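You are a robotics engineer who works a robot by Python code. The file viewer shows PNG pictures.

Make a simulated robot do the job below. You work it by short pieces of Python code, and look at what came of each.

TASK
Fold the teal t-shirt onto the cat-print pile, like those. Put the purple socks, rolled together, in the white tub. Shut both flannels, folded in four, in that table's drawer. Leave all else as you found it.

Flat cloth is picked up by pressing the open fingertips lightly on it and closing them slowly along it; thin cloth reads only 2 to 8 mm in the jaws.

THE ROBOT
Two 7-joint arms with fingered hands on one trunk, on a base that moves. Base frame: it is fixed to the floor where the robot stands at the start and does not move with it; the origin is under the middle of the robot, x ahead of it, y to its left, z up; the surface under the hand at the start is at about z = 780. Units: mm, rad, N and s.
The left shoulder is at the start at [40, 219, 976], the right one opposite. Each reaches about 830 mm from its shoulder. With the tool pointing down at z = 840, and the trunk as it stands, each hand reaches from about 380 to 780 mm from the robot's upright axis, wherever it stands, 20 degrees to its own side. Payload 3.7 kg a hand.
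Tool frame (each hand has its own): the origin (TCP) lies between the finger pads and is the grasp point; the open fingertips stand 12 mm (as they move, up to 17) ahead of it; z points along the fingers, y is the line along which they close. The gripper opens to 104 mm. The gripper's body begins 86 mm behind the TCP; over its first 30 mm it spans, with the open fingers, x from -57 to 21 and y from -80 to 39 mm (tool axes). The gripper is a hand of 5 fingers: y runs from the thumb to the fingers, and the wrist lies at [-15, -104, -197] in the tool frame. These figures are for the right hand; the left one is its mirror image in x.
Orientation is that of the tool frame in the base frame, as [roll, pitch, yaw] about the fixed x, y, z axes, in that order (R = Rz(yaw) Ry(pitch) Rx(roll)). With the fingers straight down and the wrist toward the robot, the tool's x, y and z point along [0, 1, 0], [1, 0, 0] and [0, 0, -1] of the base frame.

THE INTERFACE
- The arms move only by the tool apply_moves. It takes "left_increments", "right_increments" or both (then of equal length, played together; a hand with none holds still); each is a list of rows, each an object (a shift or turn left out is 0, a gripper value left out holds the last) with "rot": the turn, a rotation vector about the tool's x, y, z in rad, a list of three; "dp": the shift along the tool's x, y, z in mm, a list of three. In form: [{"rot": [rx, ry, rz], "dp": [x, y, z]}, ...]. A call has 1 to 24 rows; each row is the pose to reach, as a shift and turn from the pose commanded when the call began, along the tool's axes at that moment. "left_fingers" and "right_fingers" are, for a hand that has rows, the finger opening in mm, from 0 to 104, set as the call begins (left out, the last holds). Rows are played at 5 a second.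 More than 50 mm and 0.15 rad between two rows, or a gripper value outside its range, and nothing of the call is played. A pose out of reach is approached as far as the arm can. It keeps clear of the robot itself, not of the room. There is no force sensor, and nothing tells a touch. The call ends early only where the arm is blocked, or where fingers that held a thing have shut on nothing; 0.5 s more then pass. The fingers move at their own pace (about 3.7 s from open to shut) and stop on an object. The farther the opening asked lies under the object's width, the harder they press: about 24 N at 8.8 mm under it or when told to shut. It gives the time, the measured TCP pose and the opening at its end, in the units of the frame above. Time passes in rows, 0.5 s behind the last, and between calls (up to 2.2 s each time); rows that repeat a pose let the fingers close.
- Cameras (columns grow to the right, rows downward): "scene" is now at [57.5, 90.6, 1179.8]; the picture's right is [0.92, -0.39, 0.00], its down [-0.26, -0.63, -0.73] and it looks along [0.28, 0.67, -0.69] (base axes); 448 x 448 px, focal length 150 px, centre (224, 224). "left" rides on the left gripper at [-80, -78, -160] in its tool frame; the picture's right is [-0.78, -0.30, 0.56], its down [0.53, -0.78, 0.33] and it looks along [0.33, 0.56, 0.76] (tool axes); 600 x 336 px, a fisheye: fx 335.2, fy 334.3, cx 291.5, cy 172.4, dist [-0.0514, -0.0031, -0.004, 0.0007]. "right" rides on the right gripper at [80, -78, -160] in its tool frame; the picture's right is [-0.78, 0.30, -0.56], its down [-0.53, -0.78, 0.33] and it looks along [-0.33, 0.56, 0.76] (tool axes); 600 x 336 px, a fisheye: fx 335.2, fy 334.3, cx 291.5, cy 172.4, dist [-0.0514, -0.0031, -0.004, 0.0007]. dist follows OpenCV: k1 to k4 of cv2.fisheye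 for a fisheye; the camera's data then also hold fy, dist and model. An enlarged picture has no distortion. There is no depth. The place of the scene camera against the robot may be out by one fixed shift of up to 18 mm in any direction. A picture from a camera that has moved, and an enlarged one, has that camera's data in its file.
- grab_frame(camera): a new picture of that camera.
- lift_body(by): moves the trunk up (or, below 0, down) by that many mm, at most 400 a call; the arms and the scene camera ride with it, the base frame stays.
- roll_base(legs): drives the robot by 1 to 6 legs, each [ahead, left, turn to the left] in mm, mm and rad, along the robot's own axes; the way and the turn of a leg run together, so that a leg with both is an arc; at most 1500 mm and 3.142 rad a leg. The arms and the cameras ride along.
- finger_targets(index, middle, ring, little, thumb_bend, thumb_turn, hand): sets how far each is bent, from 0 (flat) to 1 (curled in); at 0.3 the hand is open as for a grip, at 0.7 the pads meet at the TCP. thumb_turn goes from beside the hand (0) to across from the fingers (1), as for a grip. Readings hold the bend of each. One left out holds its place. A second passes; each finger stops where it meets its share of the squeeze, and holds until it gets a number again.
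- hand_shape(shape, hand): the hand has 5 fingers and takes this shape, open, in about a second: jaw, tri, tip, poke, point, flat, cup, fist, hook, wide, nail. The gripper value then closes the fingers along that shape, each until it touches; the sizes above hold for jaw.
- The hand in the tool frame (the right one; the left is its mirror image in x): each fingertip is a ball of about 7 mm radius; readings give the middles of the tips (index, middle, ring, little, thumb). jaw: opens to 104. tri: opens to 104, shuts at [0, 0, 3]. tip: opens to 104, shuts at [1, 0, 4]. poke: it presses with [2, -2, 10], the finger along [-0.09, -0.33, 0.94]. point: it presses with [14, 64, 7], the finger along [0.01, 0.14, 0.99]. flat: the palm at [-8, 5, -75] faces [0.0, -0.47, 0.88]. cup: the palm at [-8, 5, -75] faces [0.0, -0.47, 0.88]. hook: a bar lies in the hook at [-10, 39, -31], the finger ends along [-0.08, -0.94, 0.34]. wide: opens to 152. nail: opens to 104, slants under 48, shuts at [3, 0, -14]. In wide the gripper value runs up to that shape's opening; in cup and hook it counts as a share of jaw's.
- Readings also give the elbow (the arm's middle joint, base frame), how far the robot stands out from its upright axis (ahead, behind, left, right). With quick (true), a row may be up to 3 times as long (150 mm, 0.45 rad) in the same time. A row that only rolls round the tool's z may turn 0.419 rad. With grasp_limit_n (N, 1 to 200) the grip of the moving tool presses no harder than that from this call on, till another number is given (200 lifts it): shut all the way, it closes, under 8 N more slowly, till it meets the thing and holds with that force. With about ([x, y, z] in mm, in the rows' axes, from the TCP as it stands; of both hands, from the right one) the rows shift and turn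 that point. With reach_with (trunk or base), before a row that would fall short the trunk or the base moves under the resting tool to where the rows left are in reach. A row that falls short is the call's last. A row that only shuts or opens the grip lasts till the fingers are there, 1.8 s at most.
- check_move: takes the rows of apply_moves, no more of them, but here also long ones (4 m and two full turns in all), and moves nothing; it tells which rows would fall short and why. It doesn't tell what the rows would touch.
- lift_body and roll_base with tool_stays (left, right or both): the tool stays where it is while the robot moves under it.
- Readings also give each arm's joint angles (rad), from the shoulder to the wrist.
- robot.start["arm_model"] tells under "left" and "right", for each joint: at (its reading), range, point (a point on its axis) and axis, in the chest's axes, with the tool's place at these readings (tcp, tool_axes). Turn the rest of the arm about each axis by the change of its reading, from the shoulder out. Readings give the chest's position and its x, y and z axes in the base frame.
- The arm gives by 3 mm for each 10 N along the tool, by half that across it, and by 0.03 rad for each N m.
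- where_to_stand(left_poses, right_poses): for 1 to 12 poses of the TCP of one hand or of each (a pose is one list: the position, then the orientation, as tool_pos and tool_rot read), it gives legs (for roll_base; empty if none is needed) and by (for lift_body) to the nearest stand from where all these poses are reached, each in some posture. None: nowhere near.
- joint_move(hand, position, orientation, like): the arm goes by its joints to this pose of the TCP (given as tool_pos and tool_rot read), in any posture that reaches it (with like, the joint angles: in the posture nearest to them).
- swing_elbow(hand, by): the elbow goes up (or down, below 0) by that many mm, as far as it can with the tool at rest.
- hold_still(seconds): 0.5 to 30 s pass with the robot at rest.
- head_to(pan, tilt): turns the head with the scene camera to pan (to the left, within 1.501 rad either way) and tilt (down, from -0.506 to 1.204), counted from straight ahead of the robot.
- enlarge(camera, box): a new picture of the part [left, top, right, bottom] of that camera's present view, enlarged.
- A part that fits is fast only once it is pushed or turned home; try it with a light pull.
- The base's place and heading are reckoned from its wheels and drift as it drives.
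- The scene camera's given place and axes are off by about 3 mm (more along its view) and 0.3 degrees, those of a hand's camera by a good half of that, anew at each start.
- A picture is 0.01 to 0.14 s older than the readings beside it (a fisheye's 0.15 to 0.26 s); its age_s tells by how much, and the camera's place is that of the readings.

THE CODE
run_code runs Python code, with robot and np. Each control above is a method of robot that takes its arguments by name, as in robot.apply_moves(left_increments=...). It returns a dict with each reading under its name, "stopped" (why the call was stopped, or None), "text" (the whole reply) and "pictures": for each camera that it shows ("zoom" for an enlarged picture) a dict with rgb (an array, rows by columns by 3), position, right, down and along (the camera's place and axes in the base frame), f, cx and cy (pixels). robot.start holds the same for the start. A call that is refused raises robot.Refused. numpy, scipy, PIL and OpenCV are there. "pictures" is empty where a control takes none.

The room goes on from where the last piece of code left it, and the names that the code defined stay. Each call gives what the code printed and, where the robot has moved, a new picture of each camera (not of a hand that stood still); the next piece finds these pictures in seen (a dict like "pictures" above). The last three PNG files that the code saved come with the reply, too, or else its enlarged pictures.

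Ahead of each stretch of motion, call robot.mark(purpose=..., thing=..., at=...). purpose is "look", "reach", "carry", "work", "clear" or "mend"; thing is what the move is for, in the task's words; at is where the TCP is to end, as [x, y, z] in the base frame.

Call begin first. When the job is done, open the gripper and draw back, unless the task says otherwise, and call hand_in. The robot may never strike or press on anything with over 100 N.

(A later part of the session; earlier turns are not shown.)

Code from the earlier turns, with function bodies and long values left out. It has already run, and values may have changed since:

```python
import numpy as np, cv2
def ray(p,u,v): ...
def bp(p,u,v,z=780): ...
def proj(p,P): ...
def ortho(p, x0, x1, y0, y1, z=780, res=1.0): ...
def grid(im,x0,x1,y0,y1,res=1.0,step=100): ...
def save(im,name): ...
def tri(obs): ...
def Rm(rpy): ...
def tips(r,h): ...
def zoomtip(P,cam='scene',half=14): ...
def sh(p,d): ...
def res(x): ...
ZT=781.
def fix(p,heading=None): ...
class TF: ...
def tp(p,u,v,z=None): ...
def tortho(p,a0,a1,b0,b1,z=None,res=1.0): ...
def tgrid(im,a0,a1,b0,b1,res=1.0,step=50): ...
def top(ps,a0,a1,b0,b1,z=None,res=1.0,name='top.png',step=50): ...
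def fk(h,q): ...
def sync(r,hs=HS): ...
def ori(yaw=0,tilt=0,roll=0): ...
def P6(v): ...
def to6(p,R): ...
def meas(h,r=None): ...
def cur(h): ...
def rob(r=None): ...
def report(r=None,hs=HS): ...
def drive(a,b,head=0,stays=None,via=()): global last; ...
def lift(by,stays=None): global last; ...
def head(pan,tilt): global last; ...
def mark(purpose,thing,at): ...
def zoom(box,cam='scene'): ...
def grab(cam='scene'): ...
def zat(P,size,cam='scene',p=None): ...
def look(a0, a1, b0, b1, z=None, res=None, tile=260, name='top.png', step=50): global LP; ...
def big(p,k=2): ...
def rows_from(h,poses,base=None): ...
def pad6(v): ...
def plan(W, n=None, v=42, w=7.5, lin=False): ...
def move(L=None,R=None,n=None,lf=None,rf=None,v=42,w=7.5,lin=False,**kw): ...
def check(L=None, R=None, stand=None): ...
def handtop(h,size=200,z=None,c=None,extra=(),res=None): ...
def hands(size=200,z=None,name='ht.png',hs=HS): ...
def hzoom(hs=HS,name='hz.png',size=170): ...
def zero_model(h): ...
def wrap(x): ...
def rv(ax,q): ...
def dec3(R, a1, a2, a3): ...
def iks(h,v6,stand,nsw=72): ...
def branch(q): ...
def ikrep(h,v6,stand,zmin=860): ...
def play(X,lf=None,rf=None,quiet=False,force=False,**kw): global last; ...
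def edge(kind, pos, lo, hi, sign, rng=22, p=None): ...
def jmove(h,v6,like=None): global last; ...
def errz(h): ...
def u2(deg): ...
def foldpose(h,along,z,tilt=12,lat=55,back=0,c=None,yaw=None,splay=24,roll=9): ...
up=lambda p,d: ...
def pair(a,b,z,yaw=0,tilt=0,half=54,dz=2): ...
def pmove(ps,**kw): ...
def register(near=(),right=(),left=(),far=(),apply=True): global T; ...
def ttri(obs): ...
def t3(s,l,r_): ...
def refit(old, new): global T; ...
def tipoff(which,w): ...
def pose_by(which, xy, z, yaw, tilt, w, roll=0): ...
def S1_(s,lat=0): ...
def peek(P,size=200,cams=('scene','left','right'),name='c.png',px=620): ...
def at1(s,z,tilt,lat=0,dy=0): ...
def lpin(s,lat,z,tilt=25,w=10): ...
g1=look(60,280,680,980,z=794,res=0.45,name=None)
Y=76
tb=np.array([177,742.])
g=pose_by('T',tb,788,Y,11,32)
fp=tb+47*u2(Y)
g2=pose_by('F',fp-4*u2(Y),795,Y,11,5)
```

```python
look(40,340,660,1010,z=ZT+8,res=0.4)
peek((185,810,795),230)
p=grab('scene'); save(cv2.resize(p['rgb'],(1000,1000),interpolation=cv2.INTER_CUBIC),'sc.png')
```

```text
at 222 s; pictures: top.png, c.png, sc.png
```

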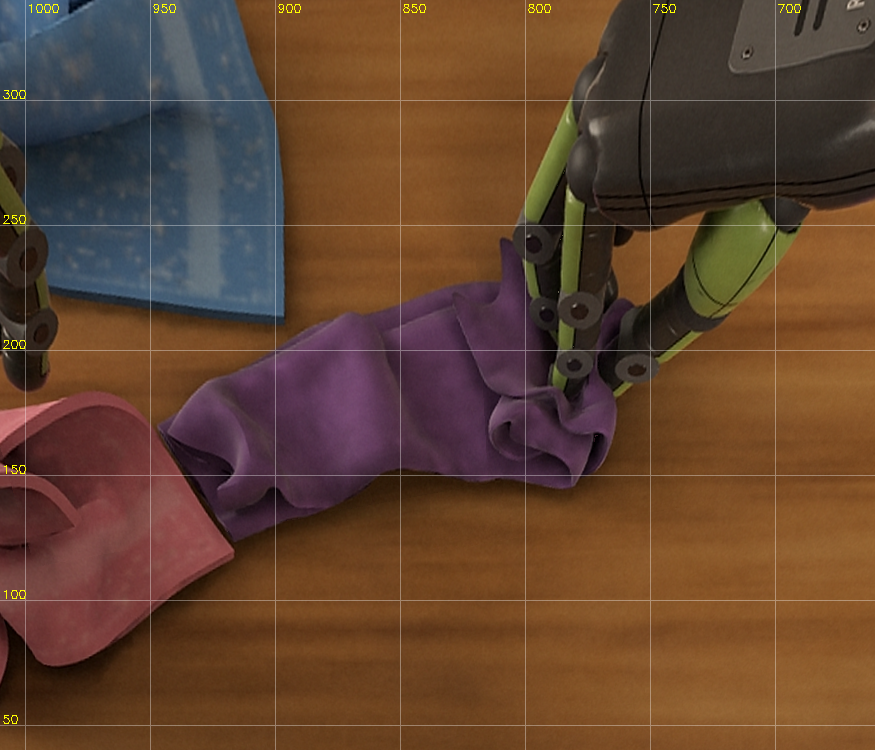

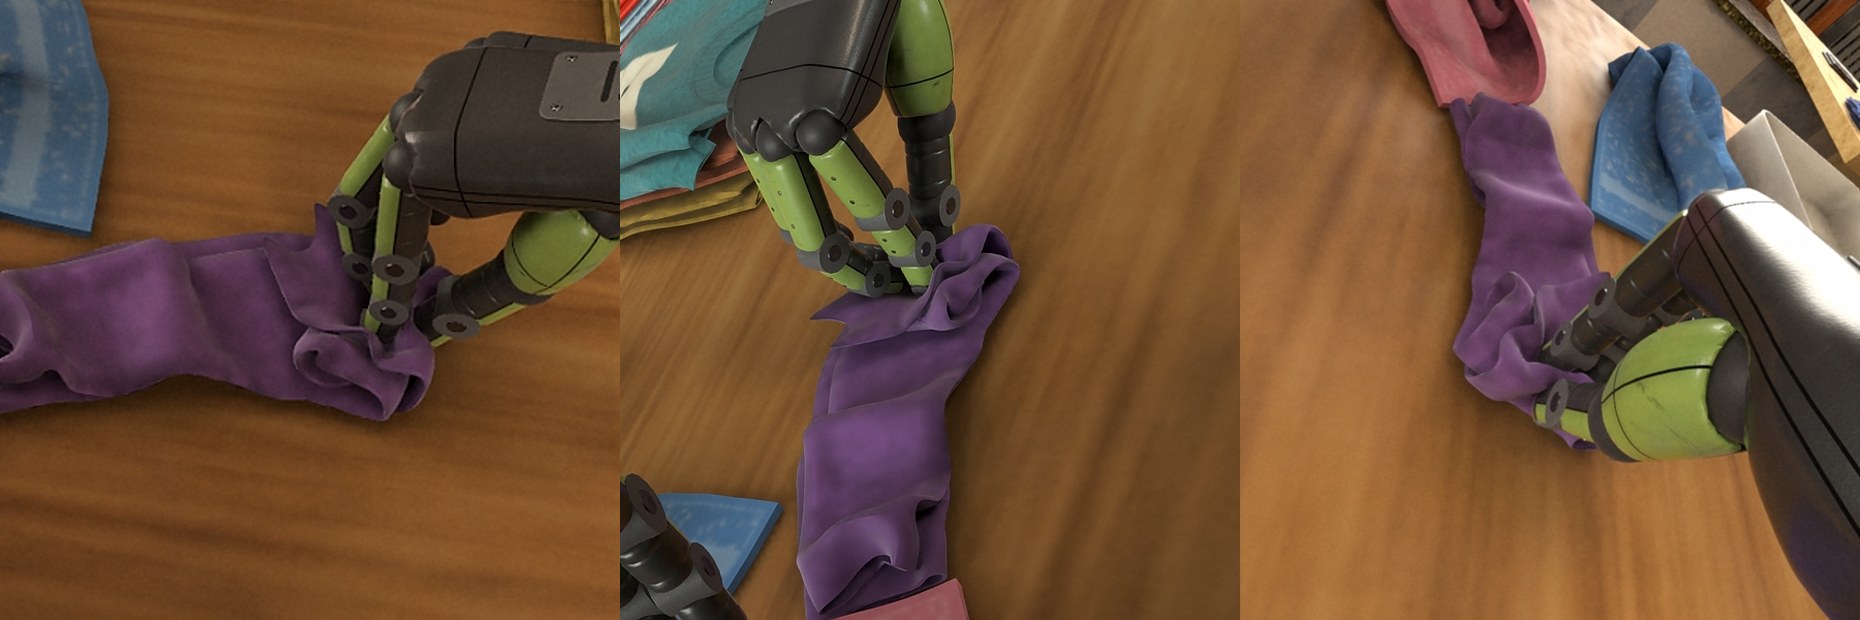

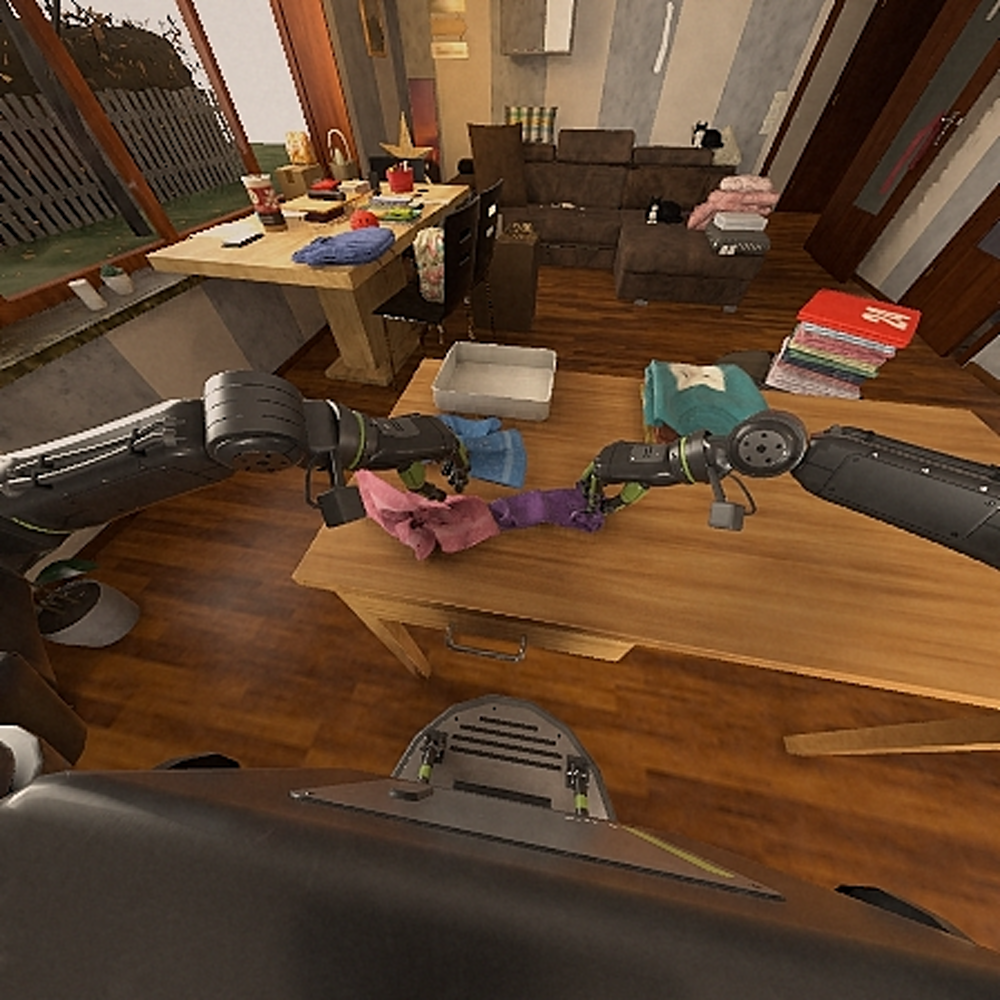

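```python
P=[(188,762,806,78,9,0),(196,728,818,82,6,0),(201,706,832,86,3,0)]
print(check(None,P))
mark('work','purple socks',P[-1])
move(R=P,n=[2,3,3])
look(60,340,620,990,z=ZT+8,res=0.4)
peek((195,745,805),230)
```

```text
every row is in reach
right fingertips at the last pose, as now bent (base frame): [[447.0, 558.0, 828.0], [464.0, 564.0, 828.0], [480.0, 565.0, 832.0], [495.0, 571.0, 844.0], [458.0, 547.0, 827.0]]
{'stopped': None, 'text': 'every row is in reach\nright fingertips at the last pose, as now bent (base frame): [[447.0, 558.0, 828.0], [464.0, 564.0, 828.0], [480.0, 565.0, 832.0], [495.0, 571.0, 844.0], [458.0, 547.0, 827.0]]', 'every row is in reach': '', 'right fingertips at the last pose, as now bent (base frame)': [[447.0, 558.0, 828.0], [464.0, 564.0, 828.0], [480.0, 565.0, 832.0], [495.0, 571.0, 844.0], [458.0, 547.0, 827.0]], 'pictures': {}}
t 223.8 stopped None robot [-271.1  845.     1.8 1025.2]
  right meas [201.7 706.5 832.1  86.    2.8  -0.1] err [ 0.7  0.5  0.1  0.  -0.2 -0.1] w 0.0 elbow [  -9.  394. 1026.]
     q [1.569, 0.93, -1.571, 1.709, 2.058, -1.052, -0.826] bend [0.69, 0.7, 0.72, 0.72, 0.7, 1.0]
     tips [[196.1, 709.7, 828.6], [213.4, 710.1, 827.1], [229.3, 704.6, 832.3], [244.4, 705.0, 844.1], [201.6, 695.6, 827.0]]
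at 224 s; pictures: scene, right, top.png, c.png
```

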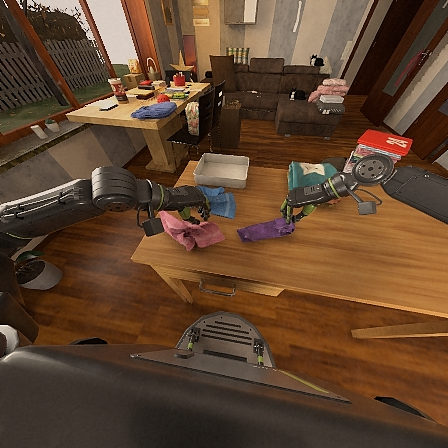

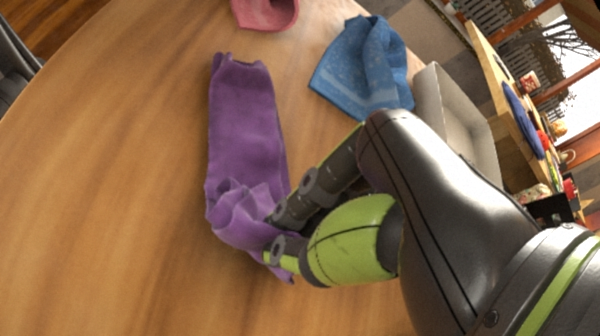

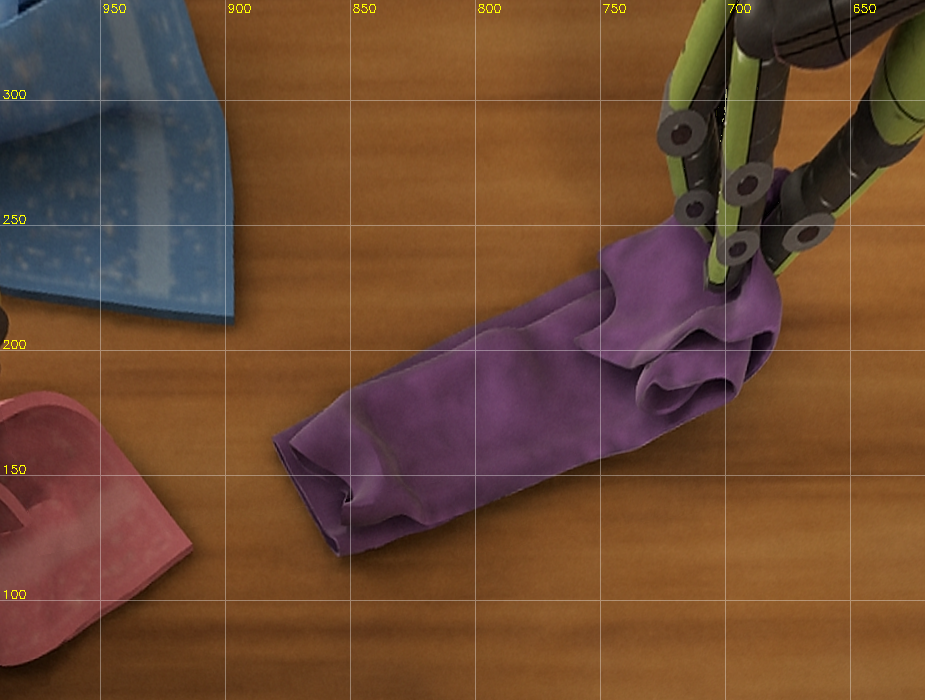

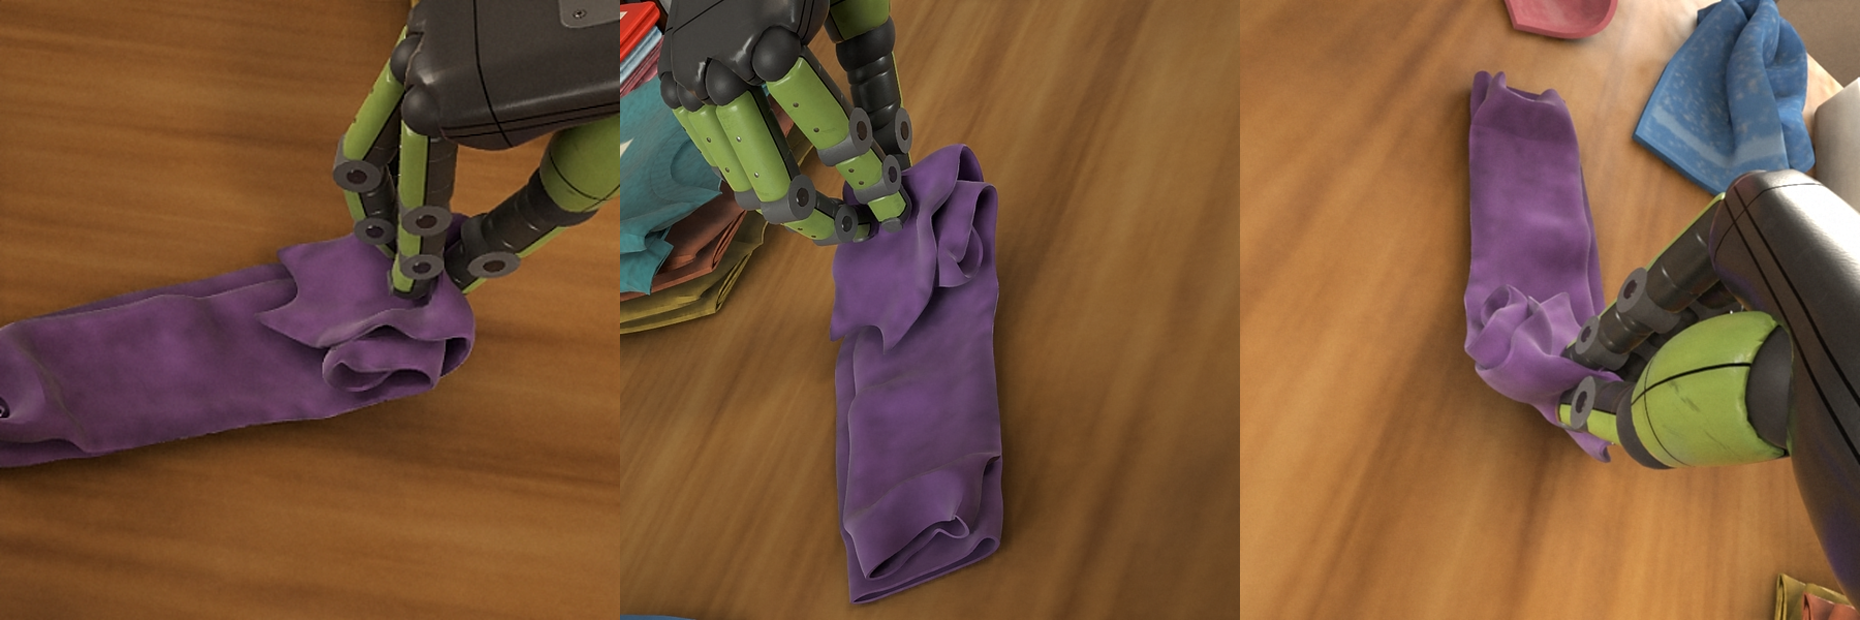

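```python
P=[(194,728,841,91,-2,0),(185,755,842,97,-7,0),(177,777,829,102,-9,0),(172,789,812,105,-6,0)]
print(check(None,P)['text'][:200])
mark('work','purple socks',P[-1])
move(R=P,n=[2,2,2,2])
look(60,340,660,990,z=ZT+8,res=0.4)
peek((178,775,800),200)
```

```text
every row is in reach
right fingertips at the last pose, as now bent (base frame): [[391.0, 622.0, 808.0], [405.0, 633.0, 807.0], [419.0, 639.0, 812.0], [430.0, 652.0, 824.0], [405.0, 615.0, 808.0]]
every row is in reach
right fingertips at the last pose, as now bent (base frame): [[391.0, 622.0, 808.0], [405.0, 633.0, 807.0], [419.0, 639.0, 812.0], [430.0, 652.0, 824.0], [405.0, 615.0, 808.0]]
t 225.9 stopped None robot [-271.1  845.     1.8 1025.9]
  right meas [172.9 789.5 812.2 104.8  -6.4   0.1] err [ 0.9  0.5  0.2 -0.2 -0.4  0.1] w 0.0 elbow [  50.  466. 1031.]
     q [1.593, 0.635, -1.62, 1.681, 1.976, -1.155, -0.845] bend [0.69, 0.71, 0.72, 0.72, 0.7, 1.0]
     tips [[166.7, 790.2, 808.3], [183.7, 795.9, 807.6], [199.6, 796.6, 812.2], [213.4, 803.7, 823.6], [176.5, 778.4, 808.9]]
at 226 s; pictures: scene, right, top.png, c.png
```

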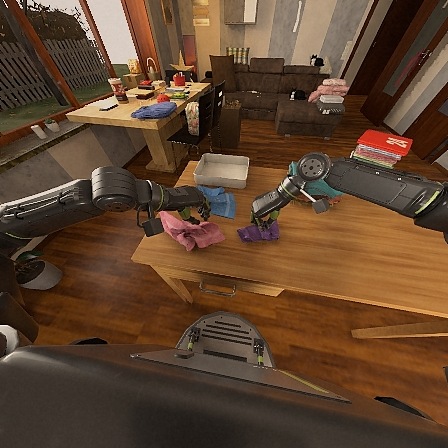

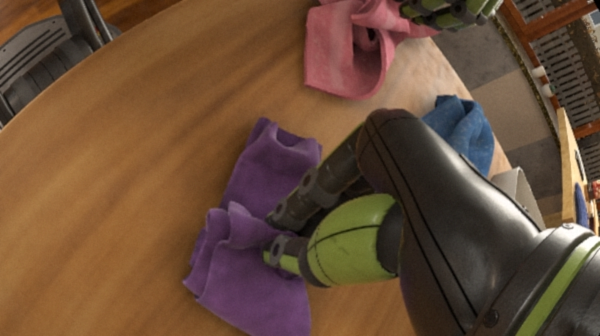

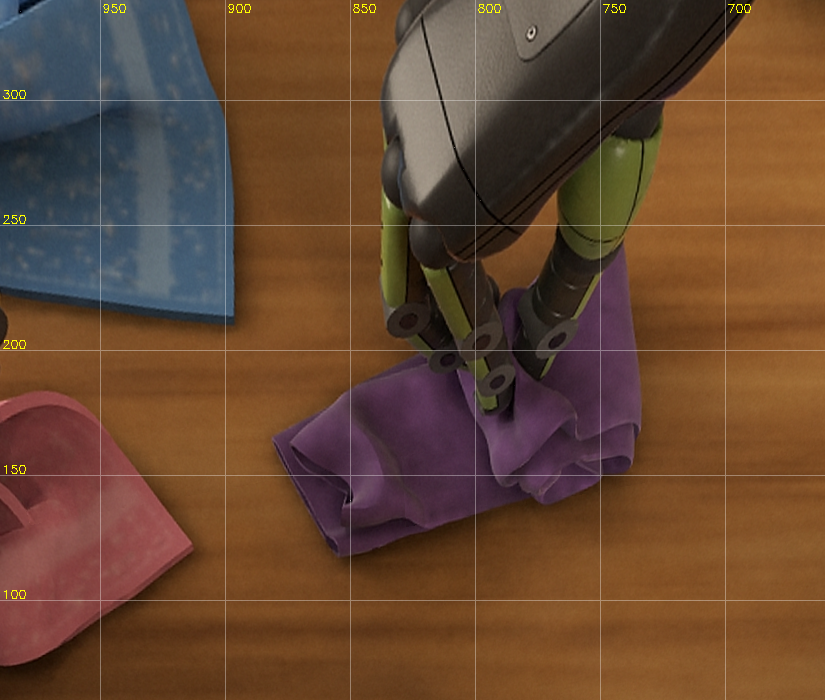

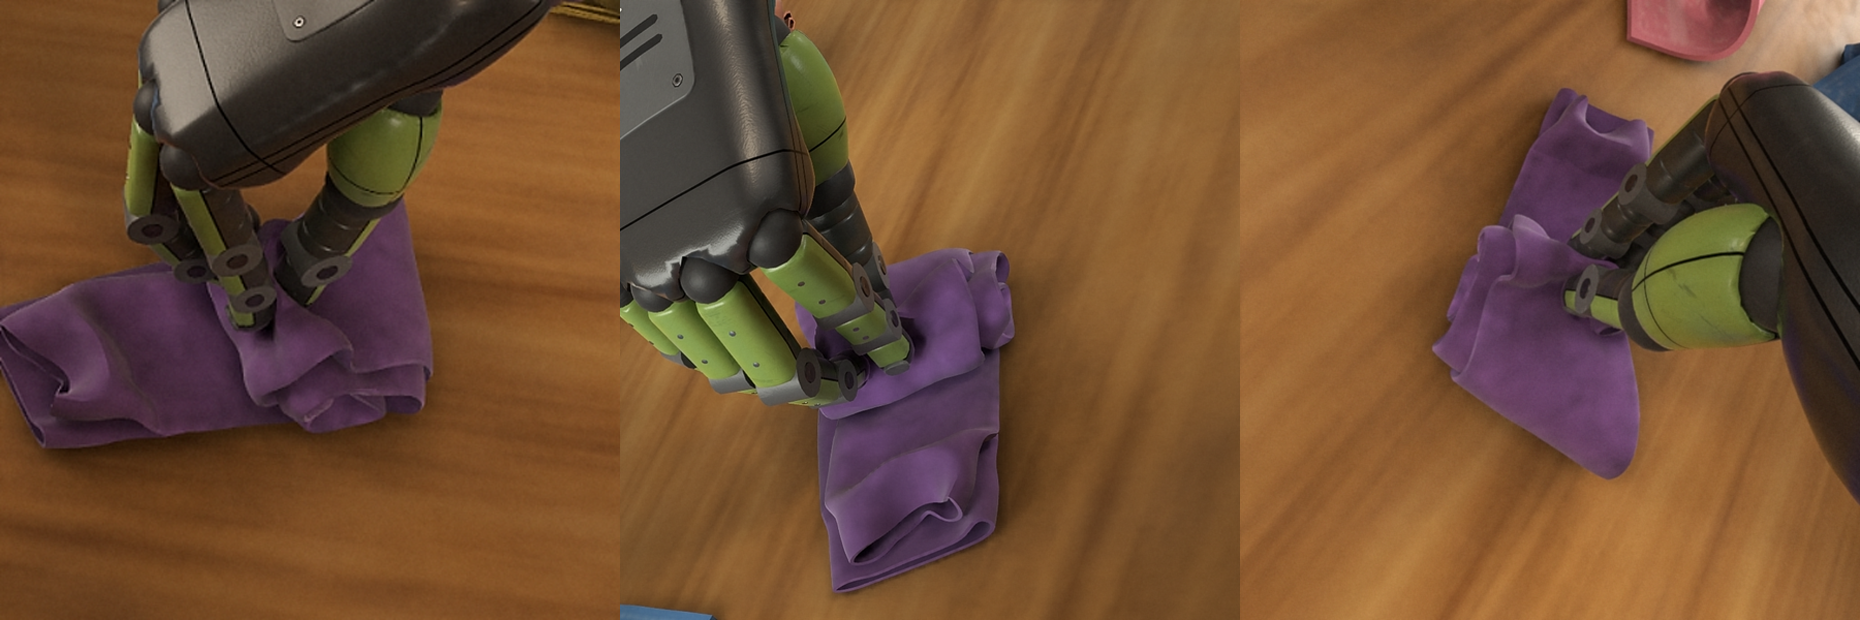

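```python
th=(176.0,780.0)
P=[pose_by('T',th,802,104,8,0),pose_by('T',th,801,104,16,0)]
mark('work','purple socks',P[-1])
move(R=P,n=[1,1],quiet=True)
ws=[6,14,22,30,34]
P=[pose_by('T',th,801,104,17,w) for w in ws]
move(R=P,n=[1]*5,rf=34,lin=True)
P=[pose_by('T',(178,775),822,102,16,34),pose_by('T',(190,735),826,94,13,34)]
move(R=P,n=[2,2])
look(60,340,660,990,z=ZT+8,res=0.4)
peek((178,775,800),200)
```

```text
t 228.4 stopped None robot [-271.1  845.     1.8 1025.1]
  right meas [171.4 802.7 811.9 103.8  16.9  -0.2] err [ 1.   0.3  0.7 -0.2 -0.1 -0.2] w 39.1 elbow [ 25. 435. 979.]
     q [1.372, 0.75, -1.461, 1.628, 2.255, -1.037, -1.157] bend [0.57, 0.57, 0.57, 0.57, 0.52, 1.0]
     tips [[159.4, 824.6, 815.0], [176.5, 828.5, 815.1], [192.1, 831.6, 819.5], [208.6, 833.7, 830.5], [178.2, 776.4, 801.8]]
t 229.9 stopped None robot [-271.1  845.     1.8 1024.7]
  right meas [189.2 758.6 834.4  94.1  12.8   0. ] err [ 0.9  0.  -0.1  0.1 -0.2  0. ] w 33.8 elbow [   5.  408. 1004.]
     q [1.466, 0.866, -1.491, 1.686, 2.199, -1.011, -1.0] bend [0.57, 0.57, 0.57, 0.57, 0.58, 1.0]
     tips [[181.1, 782.4, 835.8], [198.6, 783.4, 835.9], [214.5, 784.2, 840.3], [231.1, 784.2, 851.3], [190.3, 733.7, 826.0]]
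at 230 s; pictures: scene, right, top.png, c.png
```

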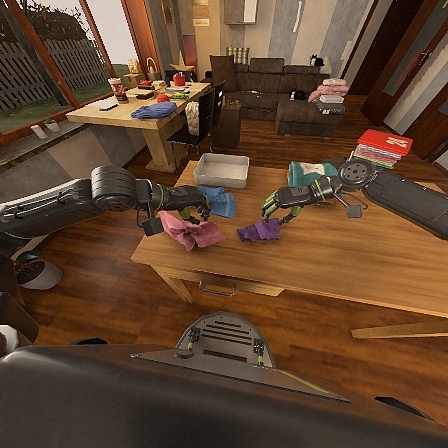

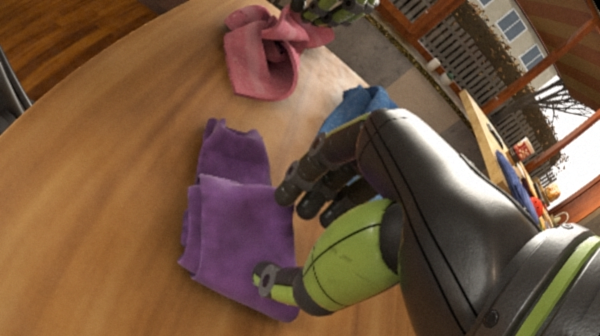

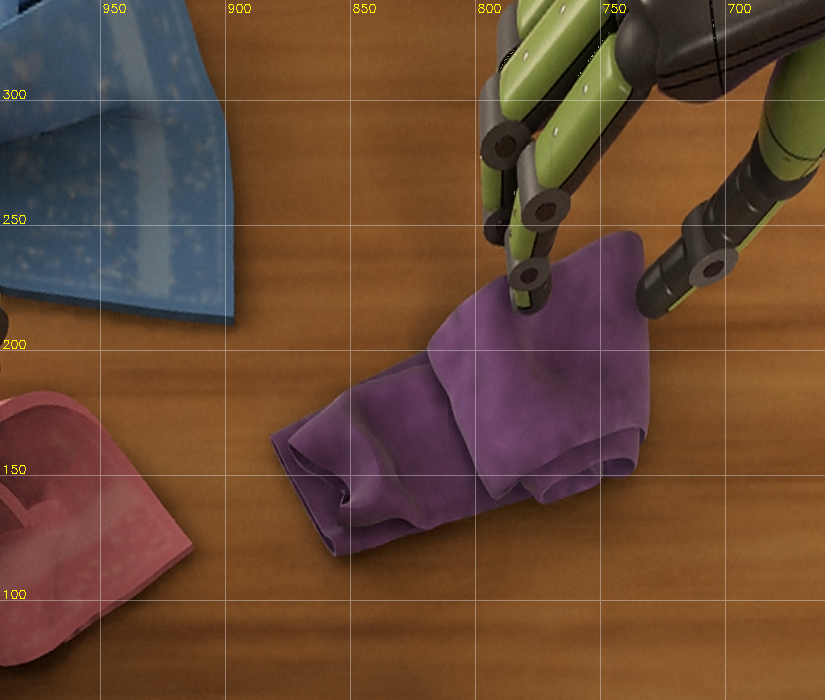

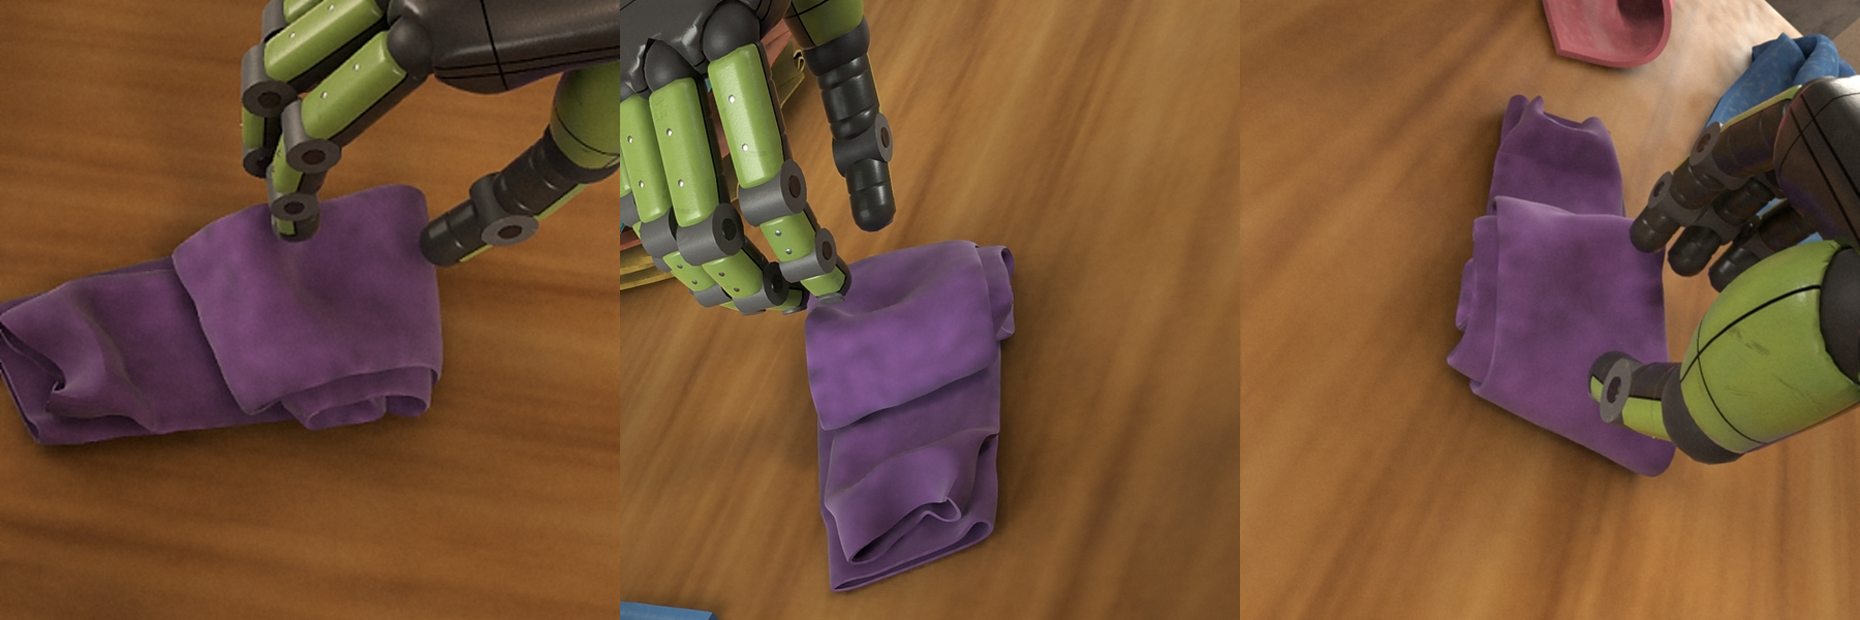

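```python
yaw=90
F=(189,768.5)
p0=pose_by('F',F,795,yaw,12,29)
print(p0, pose_by('T',(189,724.5),786,yaw,12,29))
mark('reach','purple socks',p0)
move(R=[up(p0,14),p0],n=[2,3],rf=29)
hzoom(('right',))
peek((190,745,795),150)
```

```text
(np.float64(189.0), np.float64(745.7639880656272), np.float64(793.7455035591687), 90, 12, 0) (np.float64(189.0), np.float64(745.8845859440573), np.float64(793.612455845601), 90, 12, 0)
t 231.7 stopped None robot [-271.1  845.     1.8 1024.7]
  right meas [189.9 746.5 797.3  89.9  12.2  -0.2] err [ 0.9  0.7  3.6 -0.1  0.2 -0.2] w 24.2 elbow [ -7. 399. 989.]
     q [1.393, 0.906, -1.508, 1.712, 2.136, -0.922, -0.991] bend [0.62, 0.61, 0.65, 0.64, 0.61, 1.0]
     tips [[184.0, 765.5, 796.5], [201.4, 767.1, 799.0], [217.0, 760.9, 800.2], [231.6, 760.6, 813.6], [189.6, 731.3, 791.8]]
at 232 s; pictures: scene, right, hz.png, c.png
```

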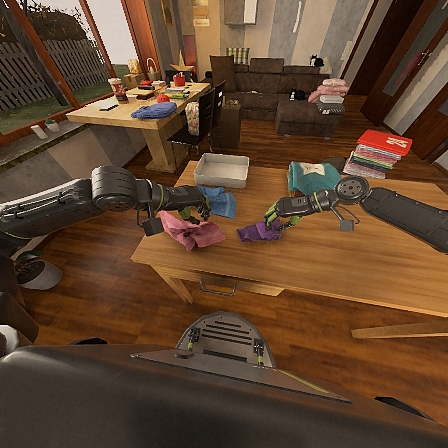

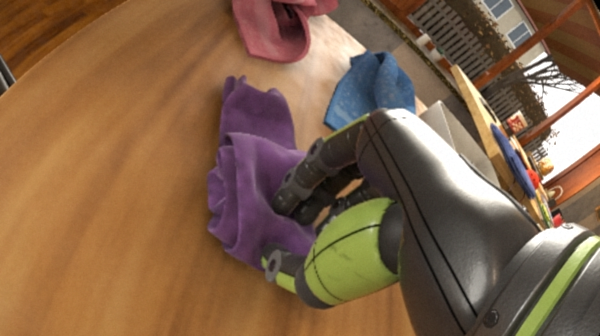

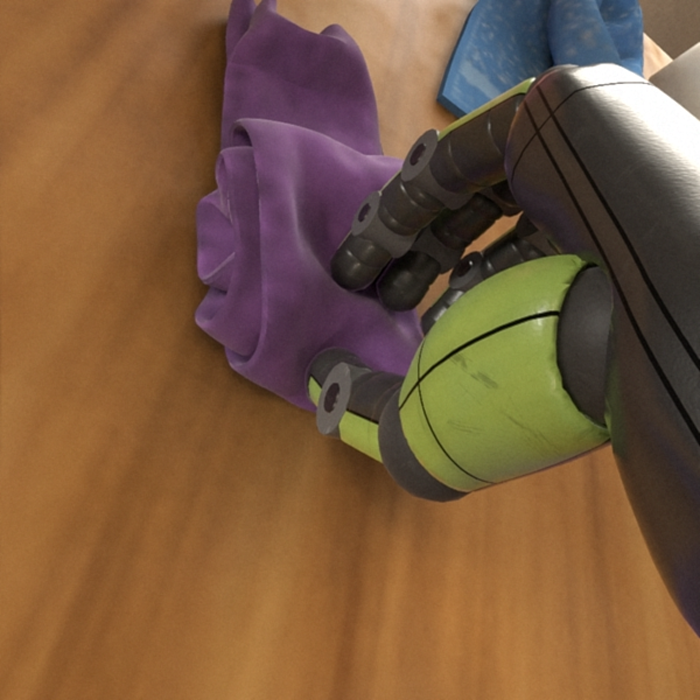

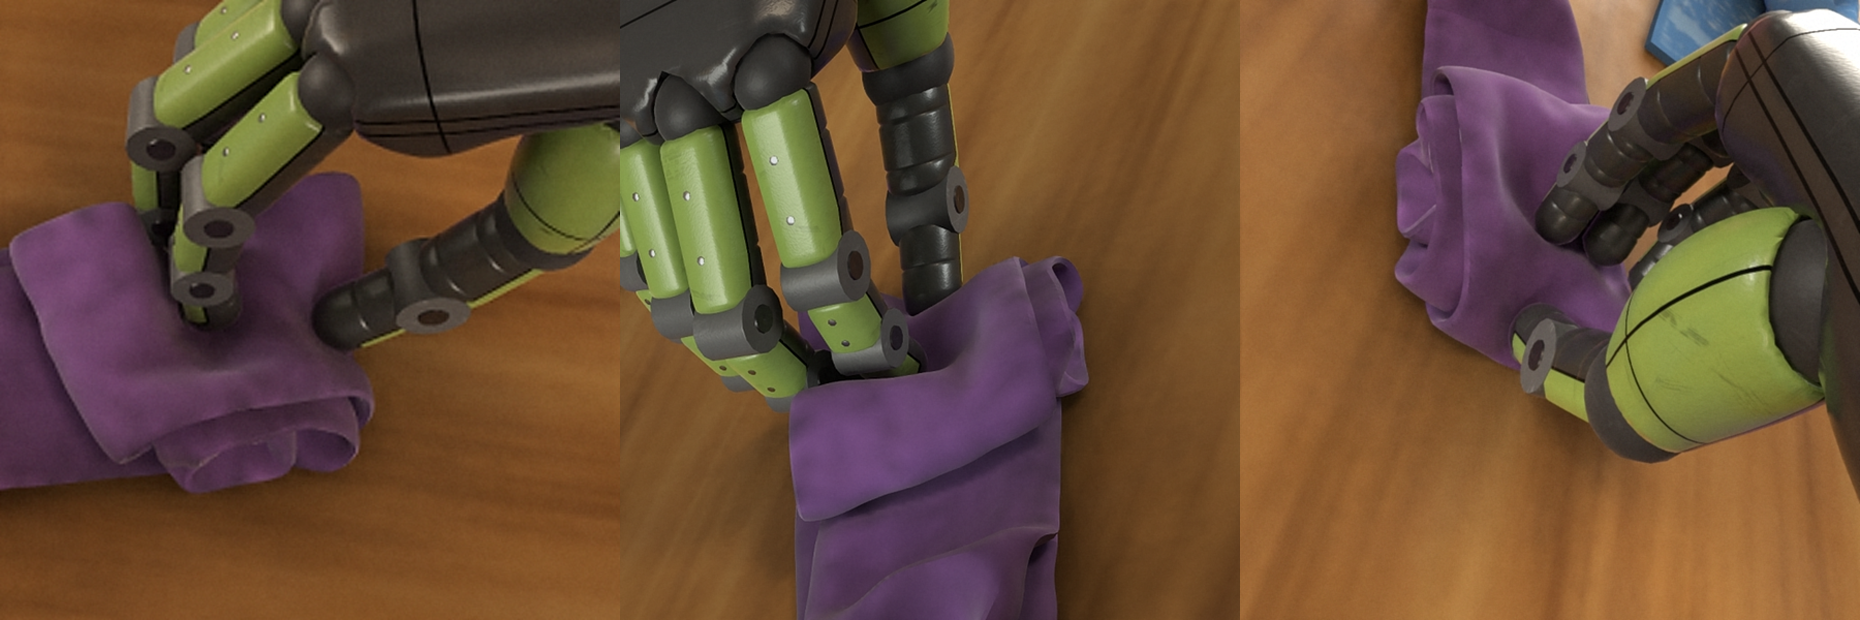

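```python
F=(189,766.5)
mark('reach','purple socks',pose_by('F',F,796.5,yaw,11,42))
move(R=[pose_by('F',F,798,yaw,0,25)],n=[2],quiet=True)
move(R=[pose_by('F',F,798,yaw,0,34),pose_by('F',F,798,yaw,2,42),pose_by('F',F,796.5,yaw,11,42)],n=[1,1,2],rf=42,lin=True)
peek((190,745,795),150)
```

```text
t 233.9 stopped None robot [-271.1  844.9    1.8 1025.9]
  right meas [189.6 736.2 797.8  89.8  10.8   0. ] err [ 0.6 -1.2  3.4 -0.2 -0.2  0. ] w 43.9 elbow [ -9. 397. 992.]
     q [1.4, 0.918, -1.508, 1.709, 2.124, -0.949, -0.986] bend [0.53, 0.53, 0.54, 0.54, 0.53, 1.0]
     tips [[183.5, 765.7, 799.4], [201.1, 765.8, 799.7], [216.5, 764.4, 804.0], [232.9, 764.5, 815.3], [189.5, 709.1, 789.9]]
at 234 s; pictures: scene, right, c.png
```

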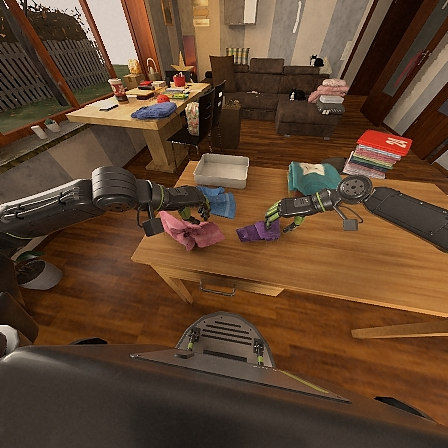

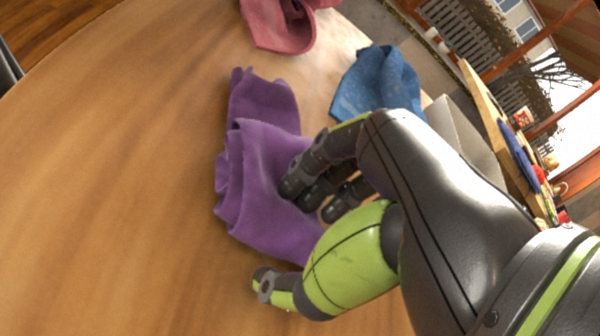

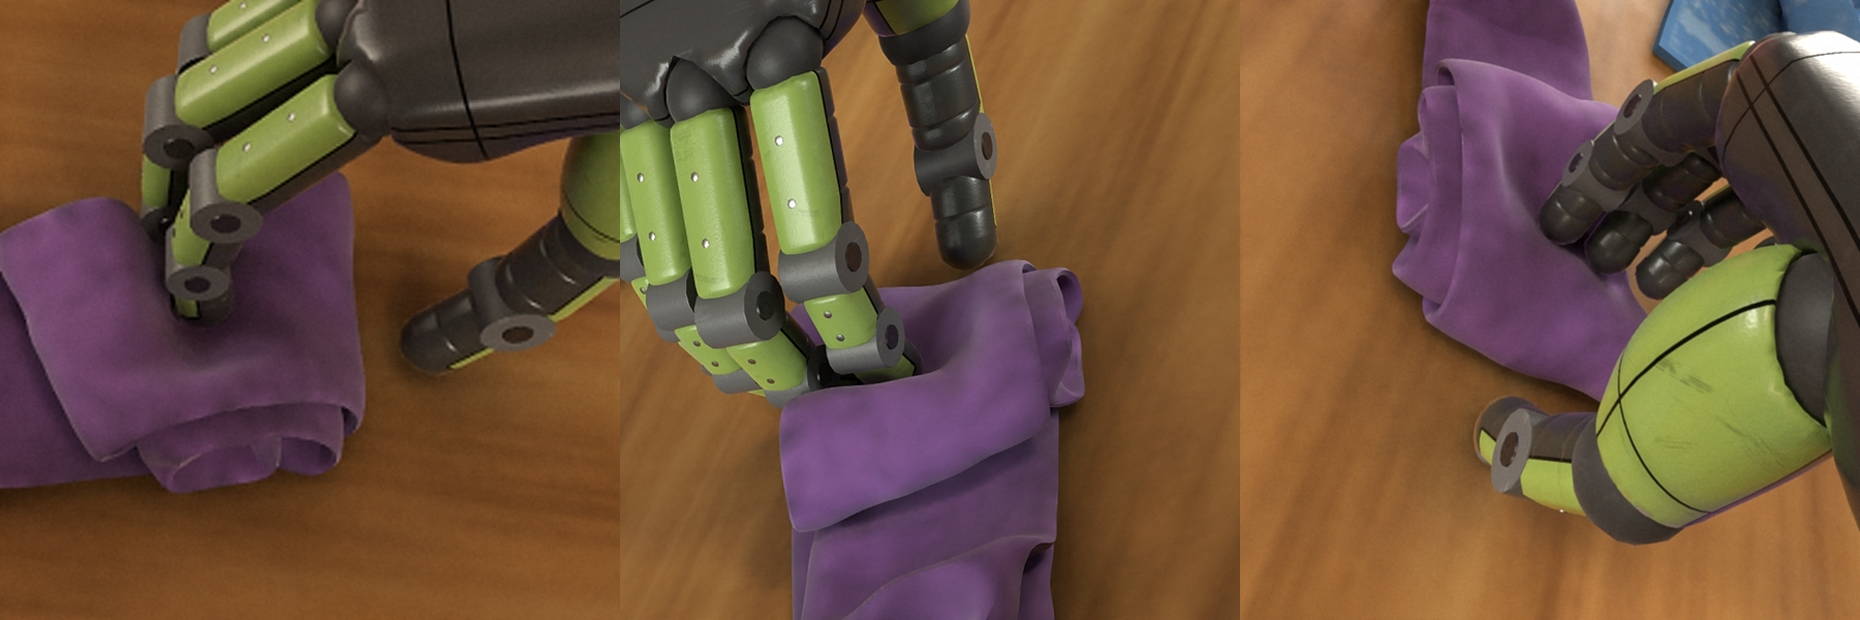

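```python
mark('reach','purple socks',pose_by('F',F,796,yaw,16,0))
ws=[34,28,22,16,10,5,1,0,0]; ts=[13,15,16,17,17,16,14,12,12]
P=[pose_by('F',(189,765),796,yaw,t,w) for w,t in zip(ws,ts)]
move(R=P,n=[1]*len(P),rf=0,lin=True,grasp_limit_n=12)
peek((190,755,795),150)
```

```text
t 236.2 stopped None robot [-271.1  845.     1.8 1024.8]
  right meas [190.  757.4 799.7  90.   12.2  -0.1] err [ 1.   0.9  1.9  0.   0.2 -0.1] w 1.6 elbow [ -1. 404. 993.]
     q [1.417, 0.883, -1.532, 1.716, 2.136, -0.902, -0.969] bend [0.71, 0.71, 0.72, 0.72, 0.62, 1.0]
     tips [[183.0, 758.9, 796.4], [201.7, 760.0, 796.9], [216.9, 756.3, 798.3], [233.3, 755.9, 811.2], [190.4, 741.0, 794.0]]
at 236 s; pictures: scene, right, c.png
```

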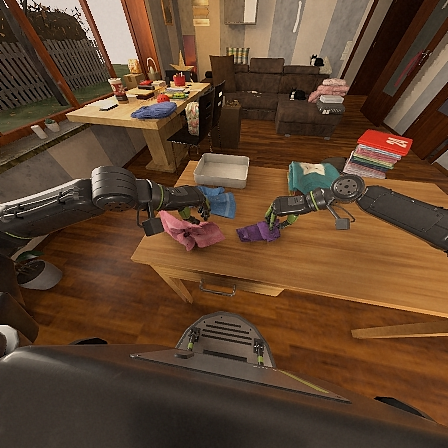

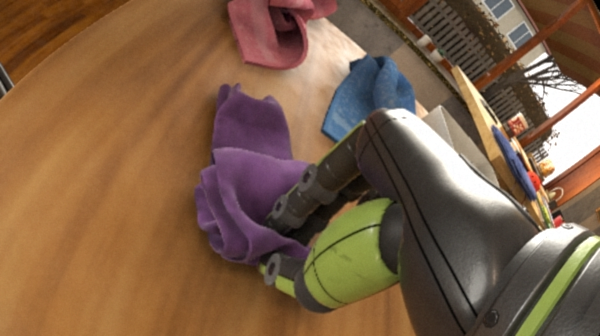

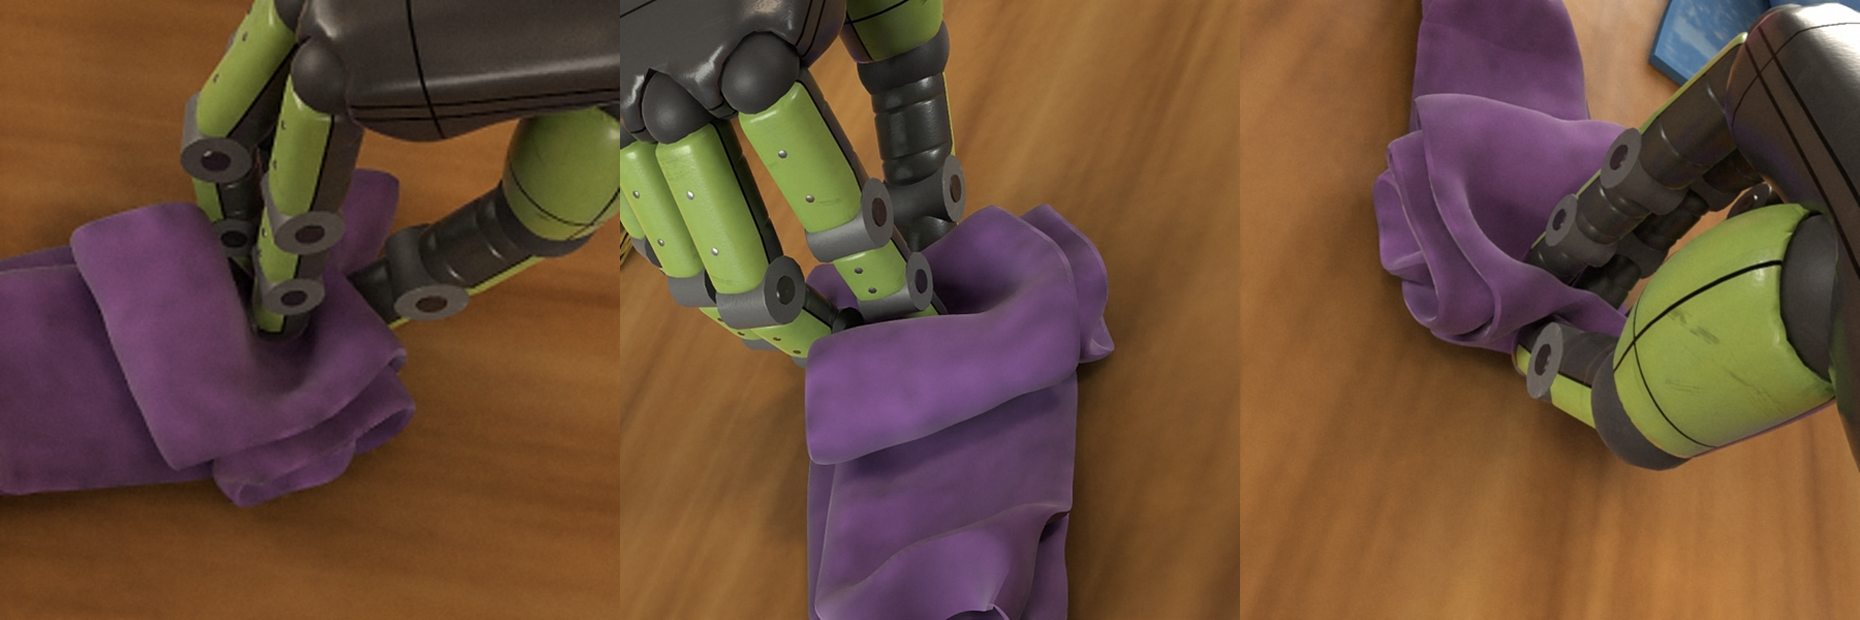

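```python
P=[(192,746,812,91,9,0),(193,742,830,94,5,0),(186,759,847,98,0,0)]
mark('work','purple socks',P[-1])
move(R=P,n=[2,2,2])
look(60,340,660,990,z=ZT+3,res=0.4)
peek((178,785,810),200)
```

```text
t 238.0 stopped None robot [-271.1  845.     1.8 1025.5]
  right meas [185.8 759.6 846.9  98.1  -0.2  -0.1] err [-0.2  0.6 -0.1  0.1 -0.2 -0.1] w 0.0 elbow [  27.  432. 1036.]
     q [1.613, 0.764, -1.567, 1.679, 2.075, -1.147, -0.862] bend [0.71, 0.71, 0.72, 0.72, 0.63, 1.0]
     tips [[178.2, 758.8, 844.0], [195.3, 762.1, 842.6], [212.6, 762.2, 845.8], [228.5, 766.8, 858.5], [188.3, 741.6, 843.7]]
at 238 s; pictures: scene, right, top.png, c.png
```

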